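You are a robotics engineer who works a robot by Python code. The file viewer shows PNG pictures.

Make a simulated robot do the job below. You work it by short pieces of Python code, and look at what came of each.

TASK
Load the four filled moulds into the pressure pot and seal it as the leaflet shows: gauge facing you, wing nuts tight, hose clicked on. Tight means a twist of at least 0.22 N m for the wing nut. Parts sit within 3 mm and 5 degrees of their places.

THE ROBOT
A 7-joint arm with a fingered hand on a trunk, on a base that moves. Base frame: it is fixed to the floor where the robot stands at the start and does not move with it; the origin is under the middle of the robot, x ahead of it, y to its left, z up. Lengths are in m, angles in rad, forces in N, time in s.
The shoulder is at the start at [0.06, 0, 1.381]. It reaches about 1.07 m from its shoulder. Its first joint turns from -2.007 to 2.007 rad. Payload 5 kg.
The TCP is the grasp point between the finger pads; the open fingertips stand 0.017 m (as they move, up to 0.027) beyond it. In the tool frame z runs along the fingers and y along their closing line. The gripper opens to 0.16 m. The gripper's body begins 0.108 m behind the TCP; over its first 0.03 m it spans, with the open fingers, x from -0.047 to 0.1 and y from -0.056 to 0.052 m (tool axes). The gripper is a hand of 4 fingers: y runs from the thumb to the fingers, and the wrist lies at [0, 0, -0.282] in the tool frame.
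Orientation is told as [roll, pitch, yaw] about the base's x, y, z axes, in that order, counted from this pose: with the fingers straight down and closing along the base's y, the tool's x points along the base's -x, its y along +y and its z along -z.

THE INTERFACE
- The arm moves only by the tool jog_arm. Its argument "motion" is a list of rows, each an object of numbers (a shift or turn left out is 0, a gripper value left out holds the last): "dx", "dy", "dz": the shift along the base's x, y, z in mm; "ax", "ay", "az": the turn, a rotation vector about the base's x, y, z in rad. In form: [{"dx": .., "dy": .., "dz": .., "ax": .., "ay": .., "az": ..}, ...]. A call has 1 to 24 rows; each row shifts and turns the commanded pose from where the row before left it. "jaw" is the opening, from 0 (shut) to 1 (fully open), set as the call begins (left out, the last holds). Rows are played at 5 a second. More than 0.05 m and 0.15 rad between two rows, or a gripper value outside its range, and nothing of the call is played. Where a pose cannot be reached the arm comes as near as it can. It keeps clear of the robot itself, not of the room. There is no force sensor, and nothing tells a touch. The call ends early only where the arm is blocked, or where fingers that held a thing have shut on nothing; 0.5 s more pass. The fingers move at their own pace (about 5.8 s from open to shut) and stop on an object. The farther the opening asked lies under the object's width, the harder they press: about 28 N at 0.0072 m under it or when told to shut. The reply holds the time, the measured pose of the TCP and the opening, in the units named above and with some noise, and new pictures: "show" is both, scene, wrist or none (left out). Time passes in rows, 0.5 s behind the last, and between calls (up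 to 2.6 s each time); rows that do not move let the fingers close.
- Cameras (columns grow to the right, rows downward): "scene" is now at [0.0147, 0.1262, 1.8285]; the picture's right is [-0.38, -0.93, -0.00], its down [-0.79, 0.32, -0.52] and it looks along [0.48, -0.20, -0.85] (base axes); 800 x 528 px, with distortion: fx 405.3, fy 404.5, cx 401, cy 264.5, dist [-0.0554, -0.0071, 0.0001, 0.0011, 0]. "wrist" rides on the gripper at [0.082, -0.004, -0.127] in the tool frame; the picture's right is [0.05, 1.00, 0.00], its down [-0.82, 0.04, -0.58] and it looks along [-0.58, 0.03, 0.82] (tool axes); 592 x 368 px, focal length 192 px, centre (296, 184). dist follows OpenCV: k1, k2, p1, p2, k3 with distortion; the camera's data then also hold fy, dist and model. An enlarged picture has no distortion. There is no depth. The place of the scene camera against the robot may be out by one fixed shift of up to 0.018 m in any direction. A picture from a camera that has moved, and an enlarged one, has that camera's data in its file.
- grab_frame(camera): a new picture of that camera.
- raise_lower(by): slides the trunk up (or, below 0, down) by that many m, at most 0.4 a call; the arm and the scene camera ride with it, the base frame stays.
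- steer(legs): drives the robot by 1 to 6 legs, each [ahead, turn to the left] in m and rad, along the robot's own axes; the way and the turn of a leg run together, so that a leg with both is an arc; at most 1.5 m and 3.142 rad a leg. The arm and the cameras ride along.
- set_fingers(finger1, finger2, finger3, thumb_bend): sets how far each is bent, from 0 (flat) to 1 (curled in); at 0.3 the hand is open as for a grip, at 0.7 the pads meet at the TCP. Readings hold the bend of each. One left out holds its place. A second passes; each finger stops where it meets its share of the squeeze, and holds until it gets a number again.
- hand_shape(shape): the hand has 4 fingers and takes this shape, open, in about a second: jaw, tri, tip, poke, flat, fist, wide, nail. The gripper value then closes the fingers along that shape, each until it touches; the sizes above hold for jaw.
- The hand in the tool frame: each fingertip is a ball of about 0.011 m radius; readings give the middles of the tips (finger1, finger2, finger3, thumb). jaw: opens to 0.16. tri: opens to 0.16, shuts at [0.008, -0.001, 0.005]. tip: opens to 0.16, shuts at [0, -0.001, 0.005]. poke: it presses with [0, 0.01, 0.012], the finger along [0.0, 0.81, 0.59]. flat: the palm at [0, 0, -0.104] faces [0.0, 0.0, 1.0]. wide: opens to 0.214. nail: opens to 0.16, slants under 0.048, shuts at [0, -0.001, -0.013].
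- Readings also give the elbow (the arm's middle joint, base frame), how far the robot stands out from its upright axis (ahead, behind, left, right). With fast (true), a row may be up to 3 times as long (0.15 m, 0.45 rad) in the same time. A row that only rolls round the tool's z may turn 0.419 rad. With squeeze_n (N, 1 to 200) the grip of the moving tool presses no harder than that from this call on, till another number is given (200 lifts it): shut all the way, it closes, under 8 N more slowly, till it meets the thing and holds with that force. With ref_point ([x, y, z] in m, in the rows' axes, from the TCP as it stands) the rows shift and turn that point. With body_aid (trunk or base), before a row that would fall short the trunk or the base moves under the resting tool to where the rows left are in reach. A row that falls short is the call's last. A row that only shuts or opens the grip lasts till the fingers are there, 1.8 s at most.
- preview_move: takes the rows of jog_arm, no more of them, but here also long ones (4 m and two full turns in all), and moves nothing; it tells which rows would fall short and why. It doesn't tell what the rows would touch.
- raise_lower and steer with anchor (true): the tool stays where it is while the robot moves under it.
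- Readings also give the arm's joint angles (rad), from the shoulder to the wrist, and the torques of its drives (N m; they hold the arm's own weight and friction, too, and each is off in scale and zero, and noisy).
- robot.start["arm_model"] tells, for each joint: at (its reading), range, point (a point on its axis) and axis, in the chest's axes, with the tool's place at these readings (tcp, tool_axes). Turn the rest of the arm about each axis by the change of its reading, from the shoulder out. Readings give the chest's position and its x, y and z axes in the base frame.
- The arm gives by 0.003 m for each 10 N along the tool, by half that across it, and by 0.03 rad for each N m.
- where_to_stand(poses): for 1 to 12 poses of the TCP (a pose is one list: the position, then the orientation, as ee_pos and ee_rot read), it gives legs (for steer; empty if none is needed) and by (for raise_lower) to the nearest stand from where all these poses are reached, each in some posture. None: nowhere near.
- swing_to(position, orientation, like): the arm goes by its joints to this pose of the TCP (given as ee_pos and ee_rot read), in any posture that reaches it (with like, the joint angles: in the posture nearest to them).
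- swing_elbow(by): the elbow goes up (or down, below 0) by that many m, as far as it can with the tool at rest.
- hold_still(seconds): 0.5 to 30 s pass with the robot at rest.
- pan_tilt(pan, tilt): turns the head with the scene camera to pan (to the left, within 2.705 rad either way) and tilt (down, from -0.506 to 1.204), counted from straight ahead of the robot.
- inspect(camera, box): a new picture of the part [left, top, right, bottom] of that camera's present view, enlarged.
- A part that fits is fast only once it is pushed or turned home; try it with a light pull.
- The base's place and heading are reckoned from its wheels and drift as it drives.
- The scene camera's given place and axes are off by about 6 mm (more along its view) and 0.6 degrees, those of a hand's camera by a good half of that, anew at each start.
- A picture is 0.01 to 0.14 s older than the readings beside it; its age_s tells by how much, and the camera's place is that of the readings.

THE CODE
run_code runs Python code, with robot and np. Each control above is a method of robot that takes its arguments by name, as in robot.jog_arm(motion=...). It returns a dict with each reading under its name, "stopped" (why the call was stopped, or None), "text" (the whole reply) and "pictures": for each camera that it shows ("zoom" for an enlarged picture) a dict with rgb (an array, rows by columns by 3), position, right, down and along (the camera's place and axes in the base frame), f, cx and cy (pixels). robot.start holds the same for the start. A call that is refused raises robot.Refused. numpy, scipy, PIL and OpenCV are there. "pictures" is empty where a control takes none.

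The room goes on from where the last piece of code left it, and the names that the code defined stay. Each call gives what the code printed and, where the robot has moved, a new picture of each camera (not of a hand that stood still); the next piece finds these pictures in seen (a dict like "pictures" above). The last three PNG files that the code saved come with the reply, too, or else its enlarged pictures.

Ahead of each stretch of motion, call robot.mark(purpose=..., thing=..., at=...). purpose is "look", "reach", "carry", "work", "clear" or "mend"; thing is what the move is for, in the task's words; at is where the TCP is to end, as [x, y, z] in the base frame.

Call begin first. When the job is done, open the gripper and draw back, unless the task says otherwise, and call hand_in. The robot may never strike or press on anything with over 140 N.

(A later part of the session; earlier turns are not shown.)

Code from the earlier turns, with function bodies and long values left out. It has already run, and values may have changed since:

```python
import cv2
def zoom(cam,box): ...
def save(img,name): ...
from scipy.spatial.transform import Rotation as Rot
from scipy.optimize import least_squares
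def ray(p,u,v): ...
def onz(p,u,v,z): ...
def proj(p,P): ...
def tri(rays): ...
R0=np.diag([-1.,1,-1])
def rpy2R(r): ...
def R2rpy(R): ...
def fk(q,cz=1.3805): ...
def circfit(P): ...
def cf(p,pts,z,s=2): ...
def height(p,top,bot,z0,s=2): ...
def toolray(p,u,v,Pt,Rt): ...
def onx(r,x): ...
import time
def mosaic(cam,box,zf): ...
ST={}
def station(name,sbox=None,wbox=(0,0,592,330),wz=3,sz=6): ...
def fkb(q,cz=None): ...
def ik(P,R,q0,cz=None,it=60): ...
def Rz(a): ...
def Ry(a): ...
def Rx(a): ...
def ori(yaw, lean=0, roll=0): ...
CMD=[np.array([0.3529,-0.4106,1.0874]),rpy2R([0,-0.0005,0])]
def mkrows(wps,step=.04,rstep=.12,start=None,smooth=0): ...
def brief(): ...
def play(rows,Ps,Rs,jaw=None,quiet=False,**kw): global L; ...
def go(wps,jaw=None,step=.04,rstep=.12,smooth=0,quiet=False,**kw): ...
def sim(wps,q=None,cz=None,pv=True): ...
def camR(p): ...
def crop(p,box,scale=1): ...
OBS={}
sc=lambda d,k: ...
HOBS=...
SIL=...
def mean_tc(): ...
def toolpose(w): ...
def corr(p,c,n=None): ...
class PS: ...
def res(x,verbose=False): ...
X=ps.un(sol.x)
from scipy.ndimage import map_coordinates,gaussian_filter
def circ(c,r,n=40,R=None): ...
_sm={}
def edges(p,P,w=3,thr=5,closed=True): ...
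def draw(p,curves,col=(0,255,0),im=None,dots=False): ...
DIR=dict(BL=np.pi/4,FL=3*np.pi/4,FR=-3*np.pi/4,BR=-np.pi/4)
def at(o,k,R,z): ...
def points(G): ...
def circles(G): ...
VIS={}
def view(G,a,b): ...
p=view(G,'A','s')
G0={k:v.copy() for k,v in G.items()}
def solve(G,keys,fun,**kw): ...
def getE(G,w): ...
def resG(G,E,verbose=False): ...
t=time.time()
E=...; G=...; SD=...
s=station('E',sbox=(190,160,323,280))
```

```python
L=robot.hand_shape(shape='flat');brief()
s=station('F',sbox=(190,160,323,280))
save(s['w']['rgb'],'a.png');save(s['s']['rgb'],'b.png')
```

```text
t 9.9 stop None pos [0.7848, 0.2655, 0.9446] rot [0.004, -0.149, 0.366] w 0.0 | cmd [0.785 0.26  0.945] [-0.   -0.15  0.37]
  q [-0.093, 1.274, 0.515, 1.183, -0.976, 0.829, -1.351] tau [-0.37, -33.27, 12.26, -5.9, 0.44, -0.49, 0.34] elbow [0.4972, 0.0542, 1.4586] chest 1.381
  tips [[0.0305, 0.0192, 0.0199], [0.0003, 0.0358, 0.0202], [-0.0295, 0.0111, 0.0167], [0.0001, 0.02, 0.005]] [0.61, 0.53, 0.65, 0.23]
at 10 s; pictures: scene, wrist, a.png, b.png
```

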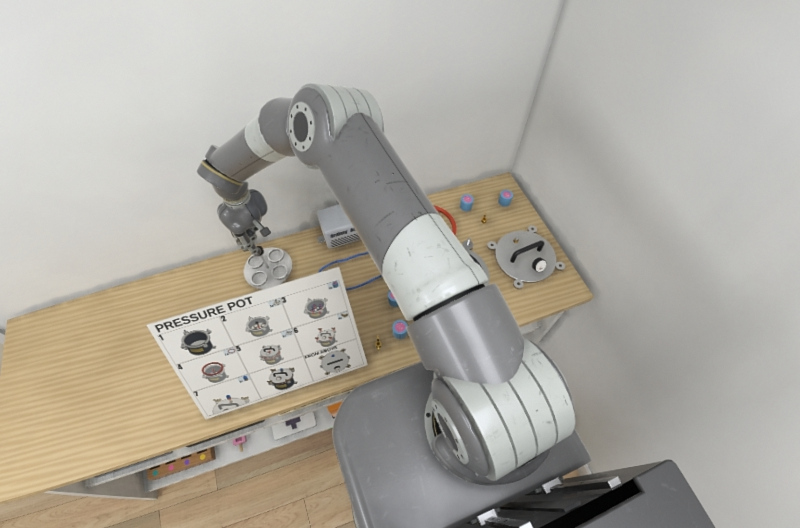

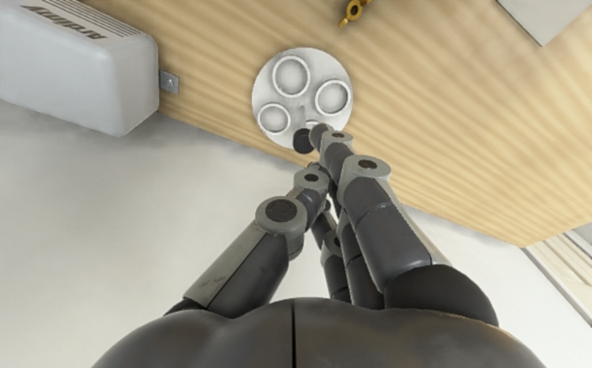

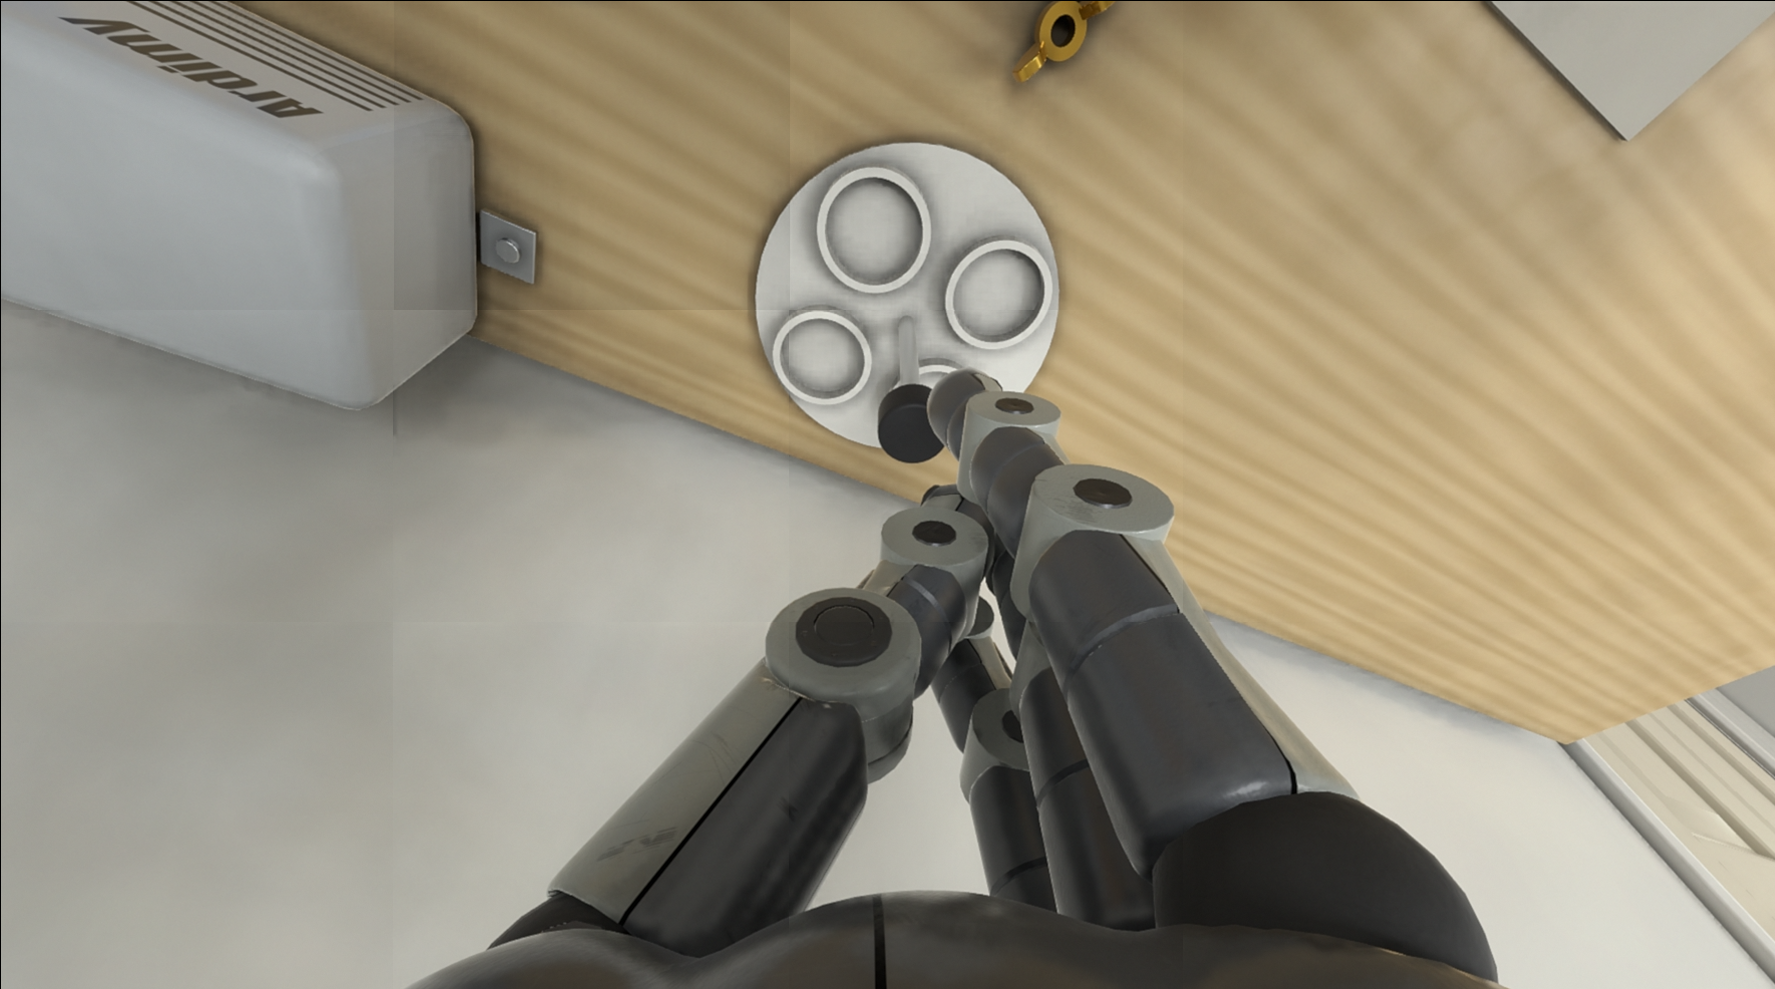

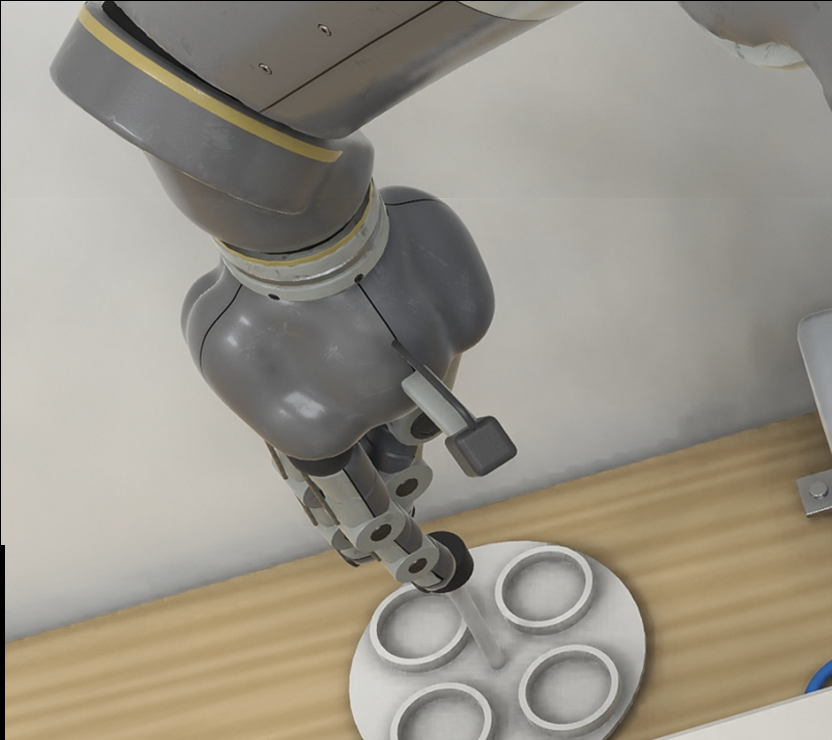

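```python
def wtool(a,u,v,x):
    w=ST[a]['w'];Pt,Rt=toolpose(w);return onx(toolray(corr(w,G['cw']),u+.5,v+.5,Pt,Rt),x)[1:]
hx=G['hx']
FD=[('A',G['hA'][0:2],G['hA'][2:4],[.090,.0067]),('B',G['hB'][0:2],G['hB'][2:4],[.0697,.0062]),('C',G['hC'][0:2],G['hC'][2:4],[.05,.0061]),('D',G['hD'][0:2],G['hD'][2:4],[.0346,.0061]),
('E1',wtool('E',1436,560,hx[0]),wtool('E',1326,450,hx[1]),[.0875,.0021]),('E2',wtool('E',1220,652,hx[0]-.03),wtool('E',1101,537,hx[1]-.03),[.0344,.0067]),('E3',wtool('E',1085,729,hx[0]-.06),wtool('E',951,633,hx[1]-.06),[-.0088,-.0116]),
('F1',wtool('F',1102,493,hx[0]),wtool('F',1014,406,hx[1]),[.0192,.0199])]
TD=[(a,G['h'+a][4:6],G['h'+a][6:8],t) for a,t in zip('ABCD',[[-.092,.0038],[-.0725,.0037],[-.0527,.0037],[-.0362,.0036]])]+[('E',wtool('E',441,652,hx[2]),wtool('E',556,527,hx[3]),[-.082,.0034]),('F',wtool('F',843,631,hx[2]),wtool('F',933,532,hx[3]),[.02,.005])]
for D,sg in((FD,-1),(TD,1)):
    c,r,e=circfit([d[1] for d in D]);print('MCP',c,r,e)
    for n,p,d,t in D:
        v=np.diff([c,p,d,t],axis=0);a=np.degrees(np.arctan2(sg*v[:,0],v[:,1]));print(n,p,d,np.linalg.norm(v,axis=1),a.round(1),np.diff(a).round(1))
```

```text
MCP [ 0.037  -0.1063] 0.0595 0.0003
A [ 0.0707 -0.0572] [ 0.0848 -0.0184] [0.0596 0.0413 0.0256] [-34.4 -20.  -11.7] [14.4  8.4]
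B [ 0.0729 -0.0592] [ 0.0771 -0.0177] [0.0592 0.0418 0.025 ] [-37.3  -5.9  17.3] [31.4 23.2]
C [ 0.0686 -0.0555] [ 0.0637 -0.0149] [0.0599 0.0409 0.0251] [-31.9   6.9  33.1] [38.8 26.2]
D [ 0.0624 -0.0522] [ 0.0517 -0.0127] [0.0598 0.0409 0.0253] [-25.1  15.2  42.3] [40.3 27.1]
E1 [ 0.0777 -0.0629] [ 0.0873 -0.0229] [0.0595 0.0412 0.025 ] [-43.2 -13.5  -0.5] [29.7 13. ]
E2 [ 0.062  -0.0526] [ 0.0517 -0.0127] [0.0592 0.0413 0.026 ] [-25.   14.5  41.8] [39.4 27.3]
E3 [ 0.0448 -0.0478] [ 0.0174 -0.0168] [0.059  0.0414 0.0267] [-7.6 41.5 78.8] [49.1 37.3]
F1 [ 0.033  -0.0466] [ 0.0259 -0.0061] [0.0598 0.0412 0.0268] [ 3.8 10.  14.4] [6.2 4.4]
MCP [-0.0383 -0.1001] 0.0555 0.0001
A [-0.0699 -0.0545] [-0.088 -0.016] [0.0555 0.0426 0.0202] [-34.7 -25.1 -11.5] [ 9.6 13.7]
B [-0.0766 -0.0598] [-0.0756 -0.0168] [0.0556 0.043  0.0207] [-43.5   1.2   8.7] [44.7  7.4]
C [-0.0727 -0.0564] [-0.059 -0.016] [0.0556 0.0426 0.0207] [-38.2  18.7  17.7] [56.8 -0.9]
D [-0.0668 -0.0525] [-0.0464 -0.0152] [0.0554 0.0425 0.0214] [-30.9  28.6  28.5] [59.6 -0.2]
E [-0.0772 -0.0607] [-0.0784 -0.0178] [0.0554 0.0429 0.0216] [-44.7  -1.5  -9.7] [43.2 -8.2]
F [-0.0098 -0.0524] [ 0.0098 -0.0139] [0.0555 0.0433 0.0214] [30.8 27.  28.3] [-3.8  1.3]
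at 10 s; pictures: none, as the robot has not moved
```

```python
from scipy.optimize import minimize,brentq
FM=np.array([.037,-.1063]);FL_=np.array([.0595,.0412,.0257]);TM=np.array([-.0383,-.1001]);TL=np.array([.0555,.0428,.021])
def chain(a,thumb,x):
    M,Ln,sg=(TM,TL,1) if thumb else (FM,FL_,-1);c=np.cumsum(np.radians(a))
    p=np.vstack([M,M+np.cumsum(np.c_[sg*Ln*np.sin(c),Ln*np.cos(c)],0)]);return np.c_[np.full(4,x),p]
def solve_path(y,z,thumb):
    f=lambda a:[a[0],a[1],(0 if thumb else .68*a[1])]
    return f(least_squares(lambda a:(chain(f(a),thumb,0)[-1,1:]-[y,z])*1e3,[-25,45]).x)
bs=np.linspace(.45,.7,11)
FP=np.array([[.3,-34.4,14.4,9],[.4,-37.3,31.4,22]]+[[b]+solve_path(.011+(.7-b)*.2,.006,False) for b in bs]+[[.8,-5,49,36],[1,10,72,55]])
TP=np.array([[.3,-34.7,9.6,13.7],[.4,-43.5,44.7,7.4]]+[[b]+solve_path(-.013-(.7-b)*.2,.004,True) for b in bs]+[[.8,-8,60,10]])
print(FP[-4:],TP[-3:])
def pathang(b,thumb): T=TP if thumb else FP;return np.array([np.interp(b,T[:,0],T[:,i]) for i in(1,2,3)])
_t=np.linspace(0,1,6)[:,None]
def handpts(angs):
    P=[];r=[];lab=[]
    for i,a in enumerate(angs):
        c=chain(a,i==3,[.03,0,-.03,0][i]);rr=[.014,.014,.013,.013] if i==3 else [.012,.012,.011,.011]
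        for j in range(3): P.append(c[j]+(c[j+1]-c[j])*_t);r.append(rr[j]+(rr[j+1]-rr[j])*_t[:,0]);lab+=['d%d.%d.%d'%(i+1,j,k) for k in range(6)]
    B=np.array([[x,y,-.104] for x in(-.047,0,.047) for y in(-.056,0,.052)]+[[x,y,-.108] for x in(.07,.085,.1) for y in(-.02,-.004,.012)])
    return np.vstack(P+[B]),np.r_[np.concatenate(r),np.zeros(len(B))],lab+['palm']*9+['cam']*9
def sdcyl(P,c,r,z0,z1):
    a=np.hypot(P[:,0]-c[0],P[:,1]-c[1])-r;b=np.maximum(P[:,2]-z1,z0-P[:,2]);return np.hypot(np.maximum(a,0),np.maximum(b,0))+np.minimum(np.maximum(a,b),0)
def clear(P,r,others):
    rad=np.hypot(P[:,0],P[:,1]);a=np.maximum(.0757-rad,rad-.092);b=P[:,2]-.1232
    D={'wall':np.hypot(np.maximum(a,0),np.maximum(b,0))+np.minimum(np.maximum(a,b),0),'knob':sdcyl(P,(0,0),.013,.092,.109),'rod':sdcyl(P,(0,0),.004,0,.1)}
    D['stud']=np.min([sdcyl(P,(.1045*np.cos(a),.1045*np.sin(a)),.004,0,.146) for a in np.arange(4)*np.pi/2],0)
    for k in others: D['m%d'%k]=sdcyl(P,(.0438*np.cos(k*np.pi/2),.0438*np.sin(k*np.pi/2)),.02,0,.047)
    return {k:v-r for k,v in D.items()}
def search(fi,fam,others,n=12,depth=.004,up=.004,rel=.01,seed=0):
    # fi: pinching finger; pot frame, pocket on +x
    rng=np.random.default_rng(seed);out=[]
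    def state(x,op=0):
        R=Rot.from_rotvec([x[0],x[1],0]).as_matrix()@Rz(x[2])@R0;b=x[6:10].copy();b[fi]-=op;b[3]-=op
        P,r,lab=handpts([fam[i](b[i],i==3) for i in range(4)]);return P@R.T+x[3:6]/10,r,lab
    def cons(x):
        P,r,_=state(x,rel);D=clear(P,r,others);own=sdcyl(P,(.0438,0),.02,0,.047+up)-r;P0=state(x)[0];t=P0[[fi*18+17,71]]
        d=t[:,:2]-[.0438,0];cs=-d[0]@d[1]/np.prod(np.linalg.norm(d,axis=1))
        return np.r_[(np.concatenate(list(D.values()))-x[10]/100)*100,own*100,(.047+up-depth-t[:,2])*100,cs-np.cos(.3),.6-np.abs(t[0,2]-t[1,2])*100]
    def eq(x): t=state(x)[0][[fi*18+17,71]];return (np.hypot(t[:,0]-.0438,t[:,1])-[.031,.033])*100
    for k in range(n):
        x0=np.r_[rng.uniform(-.2,.2),rng.uniform(-.45,0),(np.pi if fi==0 else 0)+rng.uniform(-.7,.7),.3,0,.5,rng.uniform(.45,.9,4),-.5];x0[6+fi]=.6;x0[9]=.6
        s=minimize(lambda x:-x[10],x0,method='SLSQP',constraints=[dict(type='ineq',fun=cons),dict(type='eq',fun=eq)],bounds=[(-.7,.7)]*2+[(None,None)]*4+[(.3,1)]*3+[(.3,.8),(None,None)],options=dict(maxiter=60))
        if np.abs(eq(s.x)).max()<.02 and cons(s.x).min()>-.02:
            P,r,lab=state(s.x,rel);D=clear(P,r,others);out.append((s.x[10]*10,s.x,[k+':'+lab[i] for k,v in D.items() for i in np.where(v<s.x[10]/100+.0002)[0]]))
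    out.sort(key=lambda o:-o[0]);return out
t=time.time()
for fi in(2,1):
  for others in([],[1,2,3]):
    for o in search(fi,[pathang]*4,others)[:2]: print(fi,others,'%.1f mm'%o[0],o[1][:10].round(2),o[2])
print(time.time()-t)
```

```text
[[  0.675  -14.3648  37.7471  25.668 ]
 [  0.7    -10.842   36.0832  24.5366]
 [  0.8     -5.      49.      36.    ]
 [  1.      10.      72.      55.    ]] [[  0.675  -18.3444  54.6411   0.    ]
 [  0.7    -14.4713  52.346    0.    ]
 [  0.8     -8.      60.      10.    ]]
2 [] -0.2 mm [-0.05 -0.24  0.83  0.08  0.07  0.39  0.95  0.69  0.76  0.47] ['wall:d3.0.1', 'wall:d3.0.2', 'wall:d3.0.3', 'wall:d3.0.4', 'wall:d3.0.5', 'wall:d3.1.0', 'wall:d4.0.5', 'wall:d4.1.0', 'wall:palm', 'rod:d2.2.5']
2 [] -0.2 mm [-0.05 -0.24  0.83  0.08  0.07  0.39  1.    0.67  0.76  0.47] ['wall:d3.0.1', 'wall:d3.0.2', 'wall:d3.0.3', 'wall:d3.0.4', 'wall:d3.0.5', 'wall:d3.1.0', 'wall:d4.0.5', 'wall:d4.1.0', 'wall:palm']
2 [1, 2, 3] -1.4 mm [ 0.01 -0.32  0.52  0.16  0.09  0.44  0.93  0.81  0.71  0.52] ['wall:d3.0.5', 'wall:d3.1.0', 'wall:d4.0.5', 'wall:d4.1.0', 'wall:palm', 'rod:d2.2.3']
2 [1, 2, 3] -1.4 mm [ 0.01 -0.32  0.52  0.16  0.09  0.44  1.    0.81  0.71  0.52] ['wall:d3.0.5', 'wall:d3.1.0', 'wall:d4.0.5', 'wall:d4.1.0', 'wall:palm', 'rod:d2.2.3']
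1 [] -0.6 mm [ 0.07 -0.31  0.41  0.28  0.24  0.47  0.69  0.74  1.    0.46] ['wall:d1.0.5', 'wall:d1.1.0', 'wall:d2.0.5', 'wall:d2.1.0', 'wall:d3.0.5', 'wall:d3.1.0', 'wall:d4.0.5', 'wall:d4.1.0', 'wall:d4.2.5', 'wall:cam']
1 [] -1.5 mm [-0.13 -0.32 -0.28  0.32 -0.19  0.49  0.51  0.49  0.93  0.71] ['wall:d2.0.5', 'wall:d2.1.0', 'wall:d2.1.5', 'wall:d2.2.0', 'wall:d4.0.5', 'wall:d4.1.0', 'wall:cam']
1 [1, 2, 3] -2.4 mm [-0.14 -0.33 -0.27  0.34 -0.2   0.49  0.41  0.49  0.88  0.71] ['wall:d1.1.5', 'wall:d1.2.0', 'wall:d2.1.5', 'wall:d2.2.0', 'wall:d4.0.5', 'wall:d4.1.0', 'wall:cam', 'm1:d1.2.2', 'm1:d1.2.3', 'm1:d1.2.4', 'm3:d4.2.3']
1 [1, 2, 3] -2.7 mm [ 0.13 -0.32 -0.    0.39  0.19  0.51  0.78  0.7   0.98  0.5 ] ['wall:d2.0.5', 'wall:d2.1.0', 'wall:d4.0.5', 'wall:d4.1.0', 'rod:d1.2.5', 'm1:d1.2.2', 'm1:d1.2.3']
12.123533964157104
at 10 s; pictures: none, as the robot has not moved
```

```python
def straight(b,thumb): return np.array([(b-.6)*90+4,0,0])
def trans(b,thumb):
    t=(b-.3)*4.2
    return np.array([-34.7,9.6,13.7])+t*np.array([14,16,-3]) if thumb else np.array([-34.4,14.4,9])+t*np.array([18,10,11])
def trans0(b,thumb):
    t=(b-.15)*4.2
    return np.array([-43,0,0])+t*np.array([14,16,4]) if thumb else np.array([-44,0,0])+t*np.array([18,10,11])
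pa=pathang
for nm,fam in dict(str3=[pa,pa,straight,straight],str23=[pa,straight,straight,straight],strT=[pa,pa,pa,straight],tr3=[pa,pa,trans,trans],tr23=[pa,trans,trans,trans],tr03=[pa,pa,trans0,trans0],tr023=[pa,trans0,trans0,trans0],trT=[pa,pa,pa,trans0],trF=[pa,pa,trans0,pa],trF23=[pa,trans0,trans0,pa]).items():
  for others in([],[1,2,3]):
    for o in search(2,fam,others,n=16)[:1]: print(nm,others,'%.1f mm'%o[0],o[1][:10].round(2),o[2])
```

```text
str3 [] 11.0 mm [ 0.08 -0.02  0.36  0.21  0.03  0.63  0.61  0.63  0.66  0.55] ['wall:d1.0.5', 'wall:d1.1.0', 'wall:d3.2.4', 'wall:d3.2.5', 'wall:d4.0.3', 'wall:d4.0.4', 'rod:d1.2.5']
str3 [1, 2, 3] 7.4 mm [-0.    0.02  0.44  0.24 -0.01  0.67  0.58  0.66  0.64  0.57] ['wall:d3.0.4', 'wall:d4.0.4', 'rod:d2.2.5', 'm1:d1.2.5', 'm1:d2.2.5', 'm2:d1.2.5', 'm3:d4.2.5']
str23 [] 11.0 mm [ 0.08 -0.02  0.36  0.21  0.03  0.63  0.61  0.48  0.66  0.55] ['wall:d1.0.5', 'wall:d1.1.0', 'wall:d2.2.5', 'wall:d3.2.4', 'wall:d3.2.5', 'wall:d4.0.3', 'wall:d4.0.4', 'rod:d1.2.5']
str23 [1, 2, 3] 7.4 mm [-0.01  0.05  0.5   0.22  0.01  0.67  0.56  1.    0.66  0.55] ['wall:d2.2.5', 'wall:d3.0.4', 'wall:d4.0.4', 'knob:d2.1.1', 'knob:d2.1.2', 'm2:d1.2.5']
strT [] 10.3 mm [-0.12 -0.37  0.47  0.34 -0.31  0.59  0.38  0.4   0.48  0.76] ['wall:d3.0.5', 'wall:d3.1.0', 'wall:d4.0.4', 'wall:d4.2.5', 'wall:cam', 'knob:d2.0.3']
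strT [1, 2, 3] 2.0 mm [-0.08 -0.28  0.54  0.34 -0.13  0.5   0.3   0.79  0.59  0.65] ['wall:d3.0.5', 'wall:d3.1.0', 'wall:d4.2.5', 'knob:d2.0.4', 'knob:d2.1.1', 'rod:d2.1.3', 'm1:d1.2.5']
tr3 [] 6.2 mm [-0.03 -0.33  0.55  0.19 -0.01  0.53  0.9   0.61  0.62  0.6 ] ['wall:d2.0.5', 'wall:d2.1.0', 'wall:d3.0.5', 'wall:d3.1.0', 'wall:d4.0.5', 'wall:d4.1.0', 'wall:d4.1.1', 'wall:d4.1.4', 'wall:d4.1.5', 'wall:d4.2.0', 'wall:palm']
tr3 [1, 2, 3] 1.4 mm [ 0.01 -0.12  0.57  0.16  0.05  0.53  0.87  0.72  0.65  0.56] ['wall:d4.0.5', 'wall:d4.1.0', 'knob:d1.1.3', 'rod:d1.1.5', 'rod:d1.2.0', 'rod:d2.2.5', 'm1:d2.2.2', 'm1:d3.2.2']
tr23 [] 6.2 mm [-0.03 -0.33  0.55  0.19 -0.01  0.53  0.9   0.58  0.62  0.6 ] ['wall:d3.0.5', 'wall:d3.1.0', 'wall:d4.0.5', 'wall:d4.1.0', 'wall:d4.1.1', 'wall:d4.1.4', 'wall:d4.1.5', 'wall:d4.2.0', 'wall:palm']
tr23 [1, 2, 3] 0.9 mm [-0.04 -0.17  0.41  0.23 -0.01  0.57  0.63  0.78  0.6   0.62] ['wall:d3.0.5', 'wall:d3.1.0', 'wall:d4.0.5', 'wall:d4.1.0', 'knob:d2.1.2', 'rod:d1.2.5', 'm1:d1.2.2', 'm2:d1.2.4']
tr03 [] 7.5 mm [ 0.04 -0.28  0.52  0.15  0.06  0.49  0.94  0.66  0.68  0.55] ['wall:d1.0.1', 'wall:d2.0.5', 'wall:d2.1.0', 'wall:d4.0.5', 'wall:d4.1.0', 'wall:d4.1.1', 'wall:d4.1.4', 'wall:d4.1.5', 'wall:d4.2.0', 'wall:cam', 'knob:d1.1.3', 'rod:d1.1.4']
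tr03 [1, 2, 3] 2.3 mm [ 0.01 -0.2   0.46  0.15  0.1   0.52  0.91  0.75  0.69  0.54] ['wall:d3.0.5', 'wall:d3.1.0', 'knob:d1.2.2', 'knob:d1.2.3', 'rod:d1.1.5', 'rod:d1.2.0', 'rod:d2.2.5', 'm1:d2.2.2']
tr023 [] 7.5 mm [ 0.04 -0.28  0.52  0.15  0.06  0.49  0.94  0.61  0.68  0.55] ['wall:d1.0.1', 'wall:d4.0.5', 'wall:d4.1.0', 'wall:d4.1.1', 'wall:d4.1.4', 'wall:d4.1.5', 'wall:d4.2.0', 'wall:cam', 'knob:d1.1.3', 'rod:d1.1.4']
tr023 [1, 2, 3] 1.2 mm [-0.04 -0.11  0.61  0.17  0.02  0.58  0.83  0.69  0.67  0.57] ['wall:d4.0.5', 'wall:d4.1.0', 'rod:d1.1.5', 'rod:d1.2.0', 'rod:d1.2.1', 'rod:d2.2.4', 'rod:d2.2.5', 'm1:d2.2.2', 'm1:d3.2.3']
trT [] 4.2 mm [ 0.01 -0.29  0.66  0.15  0.02  0.48  0.87  0.62  0.7   0.56] ['wall:d3.0.5', 'wall:d3.1.0', 'wall:d4.1.5', 'wall:d4.2.0', 'wall:d4.2.1', 'wall:d4.2.2', 'wall:palm']
trT [1, 2, 3] 0.8 mm [-0.09 -0.39  0.57  0.3  -0.08  0.51  0.3   0.78  0.62  0.64] ['wall:d1.0.5', 'wall:d1.1.0', 'wall:d3.0.5', 'wall:d3.1.0', 'wall:d4.0.5', 'wall:d4.1.0', 'wall:d4.1.1', 'wall:d4.1.4', 'wall:d4.1.5', 'wall:d4.2.0', 'wall:cam', 'rod:d2.1.4', 'm1:d3.2.1']
trF [] 2.4 mm [ 0.07 -0.16  0.67  0.03  0.2   0.42  0.97  0.76  0.79  0.42] ['wall:d1.0.1', 'wall:d2.0.5', 'wall:d2.1.0', 'wall:d3.0.2', 'wall:d3.0.3', 'wall:d3.0.4', 'wall:d3.0.5', 'wall:d3.1.0', 'wall:d4.0.5', 'wall:d4.1.0', 'knob:d1.2.3', 'rod:d2.2.5']
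trF [1, 2, 3] 1.6 mm [ 0.09 -0.31  0.36  0.15  0.18  0.45  1.    0.8   0.72  0.49] ['wall:d1.0.1', 'wall:d3.0.5', 'wall:d3.1.0', 'wall:d4.0.5', 'wall:d4.1.0', 'wall:cam', 'rod:d2.2.5', 'm1:d2.2.1', 'm1:d2.2.2']
trF23 [] 2.4 mm [ 0.07 -0.16  0.69  0.02  0.2   0.41  0.97  0.68  0.8   0.42] ['wall:d1.0.1', 'wall:d3.0.2', 'wall:d3.0.3', 'wall:d3.0.4', 'wall:d4.0.5', 'wall:d4.1.0', 'wall:d4.1.1', 'knob:d1.2.3']
trF23 [1, 2, 3] 0.0 mm [ 0.03 -0.29  0.6   0.17  0.18  0.43  0.7   0.94  0.76  0.46] ['wall:d3.0.5', 'wall:d3.1.0', 'wall:d4.0.5', 'wall:d4.1.0', 'wall:cam', 'm1:d1.2.1', 'm1:d1.2.2', 'm2:d1.2.1', 'm2:d1.2.2']
at 10 s; pictures: none, as the robot has not moved
```

```python
def search(fi,fam,others,n=12,depth=.004,up=.004,rel=(0,.02),seed=0,dz=.012,ang=.35,also=None):
    rng=np.random.default_rng(seed);out=[]
    def state(x,op=(0,0)):
        R=Rot.from_rotvec([x[0],x[1],0]).as_matrix()@Rz(x[2])@R0;b=x[6:10].copy();b[fi]-=op[0];b[3]-=op[1]
        P,r,lab=handpts([fam[i](b[i],i==3) for i in range(4)]);return P@R.T+x[3:6]/10,r,lab
    def cons(x):
        P,r,_=state(x,rel);D=clear(P,r,others);own=sdcyl(P,(.0438,0),.02,0,.047+up)-r+.0002;P0=state(x)[0];t=P0[[fi*18+17,71]]
        d=t[:,:2]-[.0438,0];cs=-d[0]@d[1]/np.prod(np.linalg.norm(d,axis=1))
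        return np.r_[(np.concatenate(list(D.values()))-x[10]/100)*100,own*100,(.047+up-depth-t[:,2])*100,cs-np.cos(ang),(dz-np.abs(t[0,2]-t[1,2]))*100]
    ids=[fi*18+17,71]+([also*18+17] if also is not None else [])
    def eq(x): t=state(x)[0][ids];return (np.hypot(t[:,0]-.0438,t[:,1])-[.031,.033,.031][:len(ids)])*100
    for k in range(n):
        x0=np.r_[rng.uniform(-.2,.2),rng.uniform(-.45,0),(np.pi if fi==0 else 0)+rng.uniform(-.7,.7),.3,0,.5,rng.uniform(.45,.9,4),-.5];x0[6+fi]=.6;x0[9]=.55
        s=minimize(lambda x:-x[10],x0,method='SLSQP',constraints=[dict(type='ineq',fun=cons),dict(type='eq',fun=eq)],bounds=[(-.7,.7)]*2+[(None,None)]*4+[(.3,1)]*3+[(.3,.8),(None,None)],options=dict(maxiter=80))
        if np.abs(eq(s.x)).max()<.02 and cons(s.x).min()>-.02:
            P,r,lab=state(s.x,rel);D=clear(P,r,others);out.append((s.x[10]*10,s.x,[k+':'+lab[i] for k,v in D.items() for i in np.where(v<s.x[10]/100+.0002)[0]]))
    out.sort(key=lambda o:-o[0]);return out
fl=lambda b,t:np.array([10.,0,0])
for nm,fam in dict(f3=[pa,pa,fl,pa],f23=[pa,fl,fl,pa],f123=[fl,fl,fl,pa],f3t=[pa,pa,fl,trans0],f23t=[pa,fl,fl,trans0],f123t=[fl,fl,fl,trans0],f23s=[pa,fl,fl,straight],f123s=[fl,fl,fl,straight]).items():
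  for others in([3,2],[1,2,3]):
    for fi in ((2,1) if '2' in nm else (2,)):
      for o in search(fi,fam,others,n=10,also=1 if fi==2 and '2' in nm else None)[:1]: print(nm,fi,others,'%.1f mm'%o[0],o[1][:10].round(2),o[2])
```

```text
f3 2 [3, 2] 1.6 mm [-0.06 -0.29  0.2   0.25  0.09  0.46  0.69  0.68  0.6   0.56] ['wall:d2.0.5', 'wall:d2.1.0', 'wall:d4.0.5', 'wall:d4.1.0', 'wall:cam', 'rod:d1.2.5', 'm3:d4.2.4']
f3 2 [1, 2, 3] 1.2 mm [-0.04 -0.31  0.28  0.21  0.08  0.46  1.    0.81  0.6   0.56] ['wall:d4.0.5', 'wall:d4.1.0', 'wall:palm', 'wall:cam', 'stud:cam', 'm3:d4.2.4']
f23 2 [3, 2] 1.1 mm [-0.04 -0.32  0.29  0.2   0.08  0.46  1.    0.61  0.6   0.56] ['wall:d4.0.5', 'wall:d4.1.0', 'wall:palm', 'wall:cam', 'm3:d4.2.4']
f23 1 [3, 2] -5.5 mm [ 0.11 -0.46  0.22  0.3   0.13  0.46  0.93  0.6   0.6   0.53] ['wall:d3.2.5', 'wall:d4.0.5', 'wall:d4.1.0', 'wall:cam', 'rod:d1.1.5', 'rod:d1.2.0']
f23 2 [1, 2, 3] -2.6 mm [ 0.01 -0.07  0.02  0.27  0.12  0.52  0.74  0.51  0.6   0.56] ['wall:d3.0.3', 'wall:d4.0.5', 'wall:d4.1.0', 'rod:d1.2.5', 'm1:d1.2.3', 'm3:d4.2.4', 'm3:d4.2.5']
f23 1 [1, 2, 3] -5.5 mm [ 0.11 -0.46  0.22  0.3   0.13  0.51  0.99  0.6   0.71  0.53] ['wall:d3.2.5', 'wall:d4.0.5', 'wall:d4.1.0', 'wall:cam']
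f123 2 [3, 2] 0.5 mm [-0.03 -0.31  0.26  0.21  0.08  0.47  0.63  0.51  0.6   0.56] ['wall:d4.0.5', 'wall:d4.1.0', 'rod:d1.2.5', 'stud:cam', 'm3:d4.2.4']
f123 1 [3, 2] -5.5 mm [ 0.11 -0.46  0.22  0.3   0.13  0.5   0.54  0.6   0.61  0.53] ['wall:d3.2.5', 'wall:d4.0.5', 'wall:d4.1.0', 'wall:cam']
f123 2 [1, 2, 3] -4.1 mm [ 0.04 -0.49 -0.26  0.27  0.15 -1.21  0.46  0.82  1.    0.56] ['wall:d1.0.0', 'wall:d3.2.5', 'wall:palm', 'wall:cam', 'm1:d3.0.0']
f123 1 [1, 2, 3] -8.1 mm [ 0.2  -0.63  0.33  0.27  0.11  0.49  0.87  0.6   0.71  0.53] ['wall:d1.0.0', 'wall:d4.0.5', 'wall:d4.1.0', 'm1:d1.2.2']
f3t 2 [3, 2] 7.4 mm [ 0.01 -0.3   0.51  0.15  0.03  0.53  0.91  0.65  0.6   0.58] ['wall:d1.0.1', 'wall:d2.0.5', 'wall:d2.1.0', 'wall:d4.0.5', 'wall:d4.1.0', 'wall:d4.1.1', 'wall:d4.1.4', 'wall:d4.1.5', 'wall:d4.2.0', 'knob:d1.1.3', 'rod:d1.1.4', 'rod:d1.1.5', 'rod:d1.2.0', 'rod:d2.2.5', 'm3:d4.2.3', 'm3:d4.2.4']
f3t 2 [1, 2, 3] 4.2 mm [ 0.02 -0.39  0.28  0.21  0.07  0.54  0.95  0.77  0.6   0.57] ['wall:cam', 'knob:d1.1.3', 'knob:d1.1.4', 'knob:d1.2.1', 'knob:d1.2.2', 'rod:d1.1.4', 'rod:d1.1.5', 'rod:d1.2.0', 'rod:d2.2.3', 'rod:d2.2.4', 'm3:d4.2.2', 'm3:d4.2.3']
f23t 2 [3, 2] 5.5 mm [ 0.01 -0.17  0.28  0.23  0.07  0.6   0.66  0.63  0.6   0.57] ['wall:d1.0.5', 'wall:d1.1.0', 'wall:d4.0.5', 'wall:d4.1.0', 'rod:d1.2.5', 'm3:d4.2.4', 'm3:d4.2.5']
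f23t 1 [3, 2] 0.4 mm [ 0.2  -0.45  0.35  0.26  0.09  0.62  0.61  0.6   0.61  0.54] ['wall:d3.2.5', 'wall:d4.2.5', 'wall:cam', 'knob:d2.0.5', 'knob:d2.1.0', 'knob:d2.1.1']
f23t 2 [1, 2, 3] 0.8 mm [ 0.06 -0.04  0.12  0.27  0.09  0.63  0.7   0.51  0.6   0.57] ['wall:d3.0.4', 'wall:d3.0.5', 'wall:d3.1.0', 'm1:d2.2.4', 'm1:d2.2.5', 'm3:d4.2.4', 'm3:d4.2.5']
f23t 1 [1, 2, 3] 0.4 mm [ 0.2  -0.45  0.35  0.26  0.09  0.62  0.93  0.6   0.6   0.54] ['wall:d3.2.5', 'wall:d4.2.5', 'wall:cam', 'knob:d1.1.3', 'rod:d1.1.4', 'm1:d2.2.4']
f123t 2 [3, 2] 3.5 mm [ 0.02 -0.1   0.2   0.25  0.08  0.62  0.85  0.55  0.6   0.57] ['knob:d1.1.2', 'rod:d1.2.5', 'm3:d4.2.4', 'm3:d4.2.5']
f123t 1 [3, 2] 0.4 mm [ 0.2  -0.45  0.35  0.26  0.09  0.62  0.54  0.6   0.61  0.54] ['wall:d3.2.5', 'wall:d4.2.5', 'wall:cam', 'knob:d2.0.5', 'knob:d2.1.0', 'knob:d2.1.1']
f123t 2 [1, 2, 3] -0.6 mm [ 0.04 -0.07  0.28  0.25  0.07  0.62  0.69  0.58  0.6   0.57] ['knob:d1.1.2', 'm1:d1.2.4', 'm1:d2.2.4']
f123t 1 [1, 2, 3] -1.4 mm [ 0.14 -0.37  0.43  0.26  0.1   0.6   0.63  0.6   0.77  0.54] ['wall:d4.2.5', 'm1:d1.2.2', 'm1:d1.2.3', 'm1:d1.2.4', 'm1:d1.2.5', 'm1:d2.2.3']
f23s 2 [3, 2] 7.0 mm [ 0.03 -0.07  0.34  0.24  0.06  0.49  0.62  0.87  0.6   0.54] ['wall:d1.0.5', 'wall:d1.1.0', 'wall:d3.0.3', 'wall:d3.0.4', 'wall:d3.2.5', 'knob:d2.0.5', 'knob:d2.1.0', 'knob:d2.1.1', 'm3:d4.1.5', 'm3:d4.2.0', 'm3:d4.2.1', 'm2:d1.2.5']
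f23s 1 [3, 2] 0.7 mm [ 0.16 -0.47  0.33  0.25  0.1   0.63  0.93  0.6   0.71  0.5 ] ['wall:d3.2.5', 'wall:d4.2.5', 'wall:cam', 'wall:cam', 'wall:cam']
f23s 2 [1, 2, 3] 2.3 mm [-0.02  0.06  0.55  0.26  0.03  0.67  0.43  0.58  0.6   0.54] ['wall:d1.1.4', 'wall:d1.1.5', 'wall:d1.2.0', 'wall:d4.0.4', 'wall:d4.0.5', 'wall:d4.1.0', 'wall:d4.1.1', 'wall:d4.1.2', 'wall:d4.2.3', 'wall:d4.2.4', 'wall:d4.2.5', 'm1:d2.2.5']
f23s 1 [1, 2, 3] 0.7 mm [ 0.16 -0.47  0.33  0.25  0.1   0.63  0.93  0.6   0.6   0.5 ] ['wall:d3.2.5', 'wall:d4.2.5', 'wall:cam', 'wall:cam', 'wall:cam', 'rod:d1.1.5', 'rod:d1.2.0', 'm1:d2.2.4']
f123s 2 [3, 2] 3.5 mm [ 0.01 -0.09  0.2   0.25  0.09  0.62  0.84  0.48  0.6   0.54] ['wall:d3.0.4', 'wall:d3.0.5', 'wall:d3.1.0', 'knob:d1.1.2', 'rod:d1.2.5', 'm3:d4.2.4']
f123s 1 [3, 2] 0.7 mm [ 0.16 -0.47  0.33  0.25  0.1   0.63  0.54  0.6   0.61  0.5 ] ['wall:d3.2.5', 'wall:d4.2.5', 'wall:cam', 'wall:cam', 'wall:cam']
f123s 2 [1, 2, 3] -0.1 mm [-0.02 -0.03  0.29  0.26  0.08  0.65  0.84  0.48  0.6   0.54] ['knob:d1.1.3', 'rod:d1.2.5', 'm1:d2.2.4', 'm1:d2.2.5']
f123s 1 [1, 2, 3] -1.3 mm [ 0.11 -0.41  0.43  0.25  0.1   0.61  0.85  0.6   0.73  0.5 ] ['wall:d4.2.5', 'rod:d1.2.5', 'm1:d1.2.2', 'm1:d1.2.3', 'm1:d1.2.4', 'm1:d2.2.3']
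at 10 s; pictures: none, as the robot has not moved
```

```python
L=robot.set_fingers(thumb_bend=0);brief()
s=station('G',wbox=(100,80,490,330))
save(s['w']['rgb'],'a.png');print(s['w']['cx'],s['w']['cy'])
```

```text
t 11.2 stop None pos [0.7848, 0.2655, 0.9446] rot [0.004, -0.149, 0.366] w 0.0506 | cmd [0.785 0.26  0.945] [-0.   -0.15  0.37]
  q [-0.093, 1.274, 0.513, 1.183, -0.976, 0.829, -1.351] tau [-0.74, -32.96, 11.6, -6.98, 0.34, -0.4, 0.18] elbow [0.4972, 0.0542, 1.4586] chest 1.381
  tips [[0.0303, 0.0109, 0.0173], [0.0002, 0.0199, 0.0192], [-0.0295, 0.0111, 0.0167], [-0.0008, -0.0474, 0.0169]] [0.65, 0.6, 0.64, 0.3]
589 314
at 11 s; pictures: scene, wrist, a.png
```

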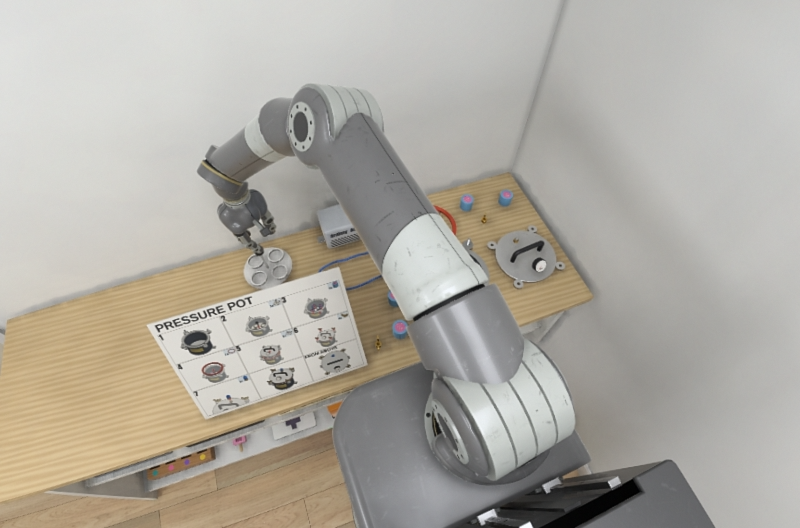

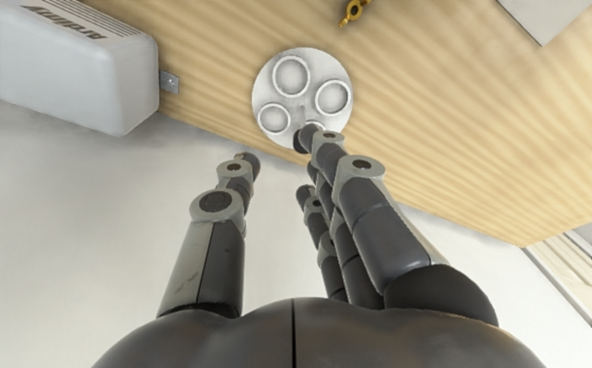

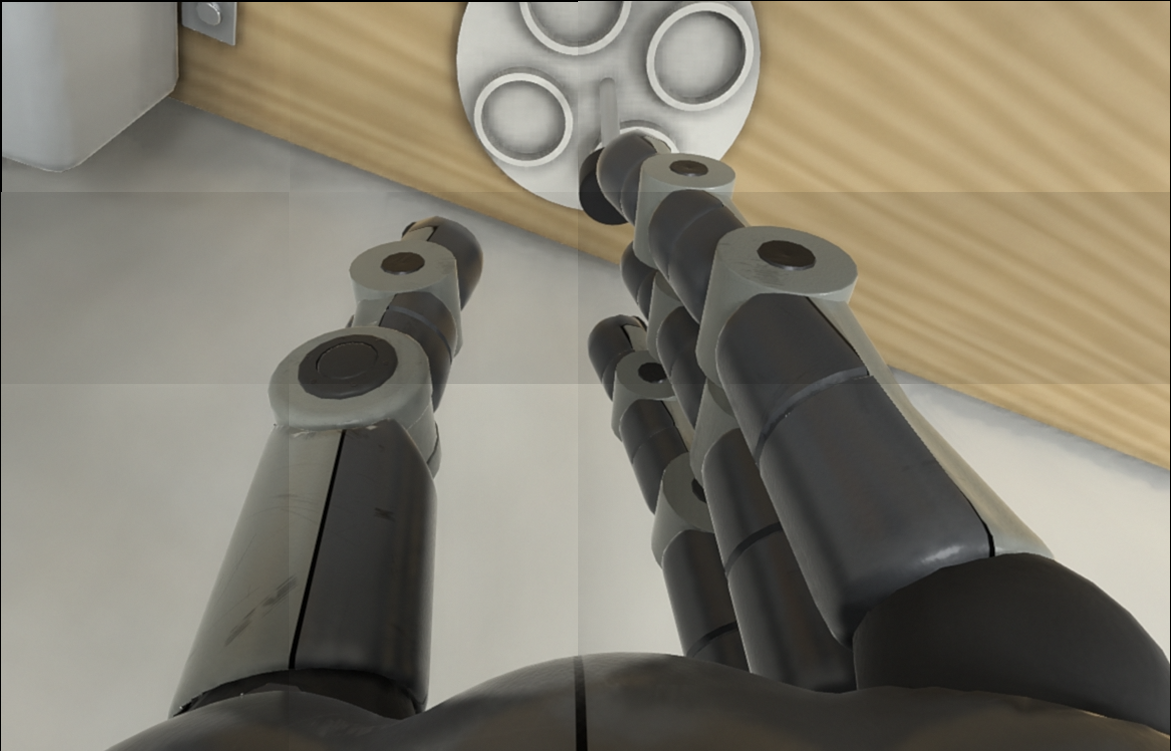

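```python
p=corr(ST['D2']['w'],G['cw'],G['D','w']);zt=G['zt'][0]
for z in(.864,.866,.868,.87): print(z,cf(p,[(580,783),(626,768),(670,783),(690,810),(562,810)],z,1))
for z in(.882,.884,.886): print(z,cf(p,[(557,862),(578,910),(627,928),(678,908),(699,862)],z,1))
def ease(wps,n=2):
    return wps
def mkrows(wps,step=.04,rstep=.12,start=None,smooth=0,ez=True):
    P,R=start or CMD;Ps=[P];Rs=[R]
    for k,w in enumerate(wps):
        P1=np.array(w[0],float);R1=R if len(w)<2 or w[1] is None else w[1];stp=w[2] if len(w)>2 else step
        rv=Rot.from_matrix(R1@R.T).as_rotvec();d=np.linalg.norm(P1-P)
        n=max(1,int(np.ceil(max(d/stp,np.linalg.norm(rv)/rstep)-1e-9)));fr=list(np.arange(1,n+1)/n)
        if ez and step<1 and k==len(wps)-1 and (d/n>.008 or np.linalg.norm(rv)/n>.05): fr=fr[:-1]+[1-.45/n,1-.12/n,1]
        for f in fr: Ps.append(P+(P1-P)*f);Rs.append(Rot.from_rotvec(rv*f).as_matrix()@R)
        P,R=P1,R1
    Ps=np.array(Ps)
    for k in range(smooth): Ps[1:-1]=.25*Ps[:-2]+.5*Ps[1:-1]+.25*Ps[2:]
    rows=[]
    for i in range(1,len(Ps)):
        d=(Ps[i]-Ps[i-1])*1000;a=Rot.from_matrix(Rs[i]@Rs[i-1].T).as_rotvec()
        rows.append(dict(zip(('dx','dy','dz','ax','ay','az'),map(float,np.r_[d,a]))))
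    return rows,Ps,Rs
K=np.r_[G['rack'][:2],.876];R=CMD[1];T=K-R@[0,.0199-.0255,.0175];print(T)
robot.mark(purpose='reach',thing='rack',at=T.tolist())
go([(T+[0,0,.025],R),(T,R,.015)])
s=station('H',wbox=(100,0,490,250),sbox=(200,200,333,288))
save(s['w']['rgb'],'a.png');save(s['s']['rgb'],'b.png')
```

```text
0.864 (array([0.7903, 0.2762]), np.float64(0.0129), np.float64(0.0001))
0.866 (array([0.7893, 0.2757]), np.float64(0.0127), np.float64(0.0001))
0.868 (array([0.7883, 0.2751]), np.float64(0.0126), np.float64(0.0001))
0.87 (array([0.7872, 0.2746]), np.float64(0.0125), np.float64(0.0001))
0.882 (array([0.7879, 0.2752]), np.float64(0.0127), np.float64(0.0001))
0.884 (array([0.7868, 0.2746]), np.float64(0.0126), np.float64(0.0001))
0.886 (array([0.7857, 0.274 ]), np.float64(0.0124), np.float64(0.0001))
[0.7835 0.2794 0.8933]
t 12.7 stop None pos [0.7823, 0.2808, 0.895] rot [0.004, -0.147, 0.366] w 0.1189 | cmd [0.7835 0.2794 0.8933] [-0.   -0.15  0.37]
  q [-0.143, 1.382, 0.492, 1.087, -0.977, 0.799, -1.333] tau [0.27, -33.94, 11.17, -6.72, 0.13, -0.49, 0.26] elbow [0.5031, 0.0739, 1.4197] chest 1.381
  tips [[0.0303, 0.0109, 0.0173], [0.0002, 0.0199, 0.0192], [-0.0295, 0.0111, 0.0167], [0.0004, -0.116, -0.0109]] [0.65, 0.6, 0.64, 0.3]
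at 13 s; pictures: scene, wrist, a.png, b.png
```

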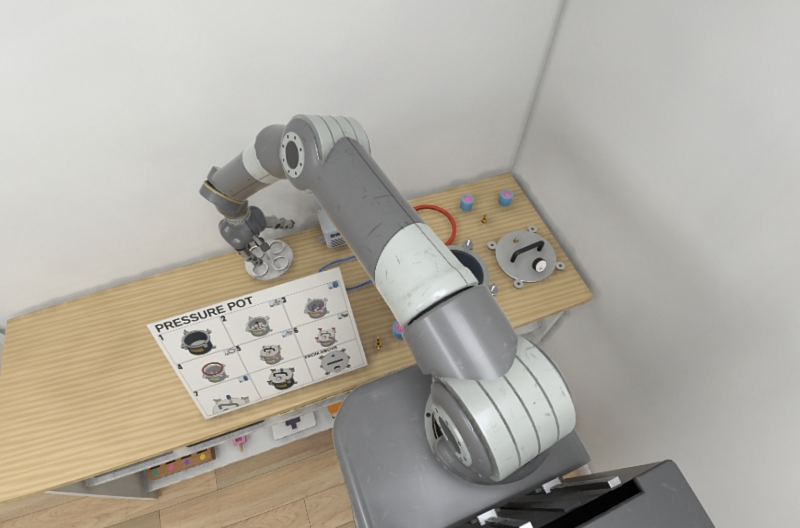

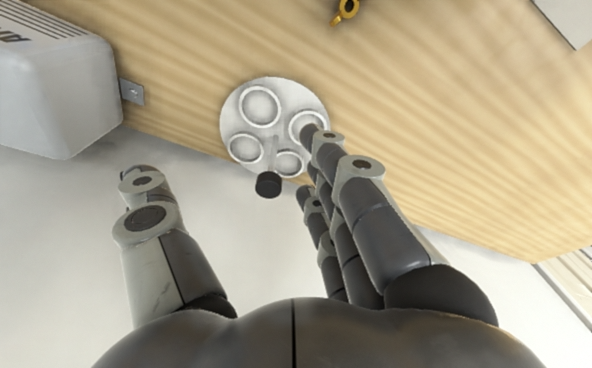

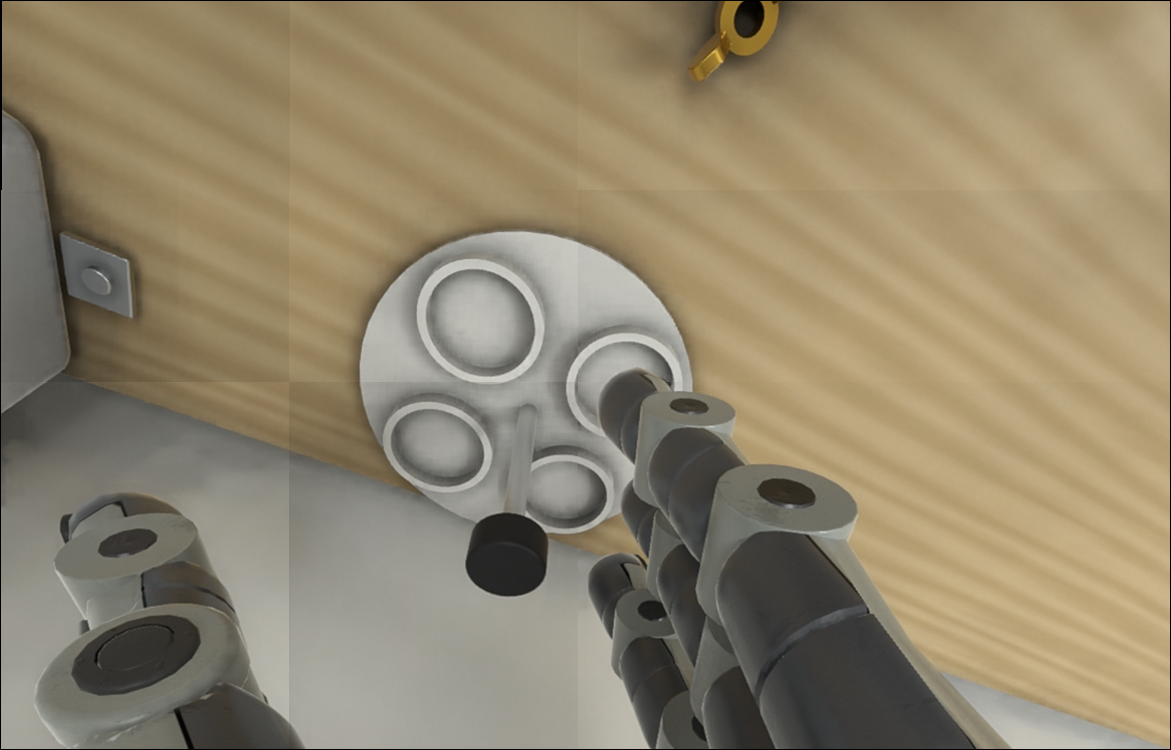

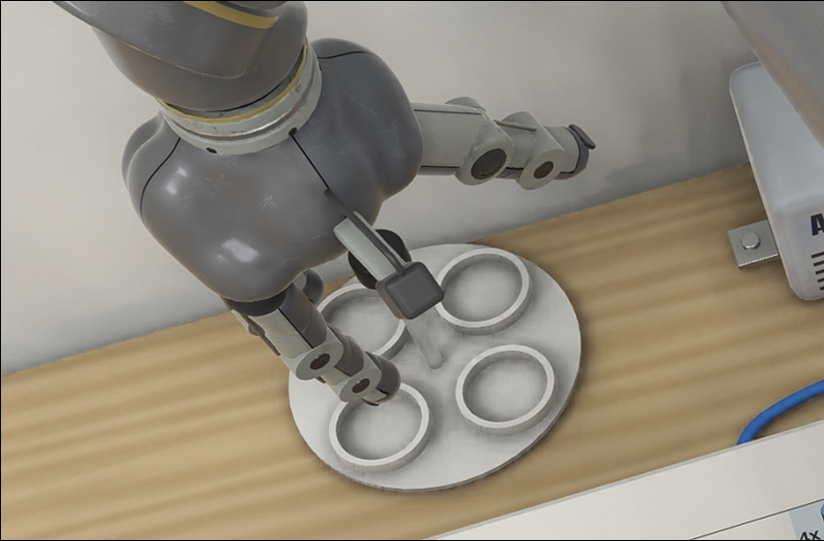

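```python
C=circles(G);cs_=[C[k] for k in ('rack','rFR','rFL','n4')]+[circ([*G['rack'][:2],.882],.0127),[G['cL']]]
Pt,Rt=toolpose(s['w']);print(Pt,R2rpy(Rt),Rt.T@(K-Pt))
tp=[[Pt+Rt@t] for t in L['fingertips']]
save(draw(view(G,'H','w'),cs_+tp),'a.png');save(draw(view(G,'H','s'),cs_+tp),'b.png')
```

```text
[0.7822 0.2801 0.8933] [ 0.0025 -0.147   0.3662] [-0.001  -0.0068  0.0176]
at 13 s; pictures: a.png, b.png
```

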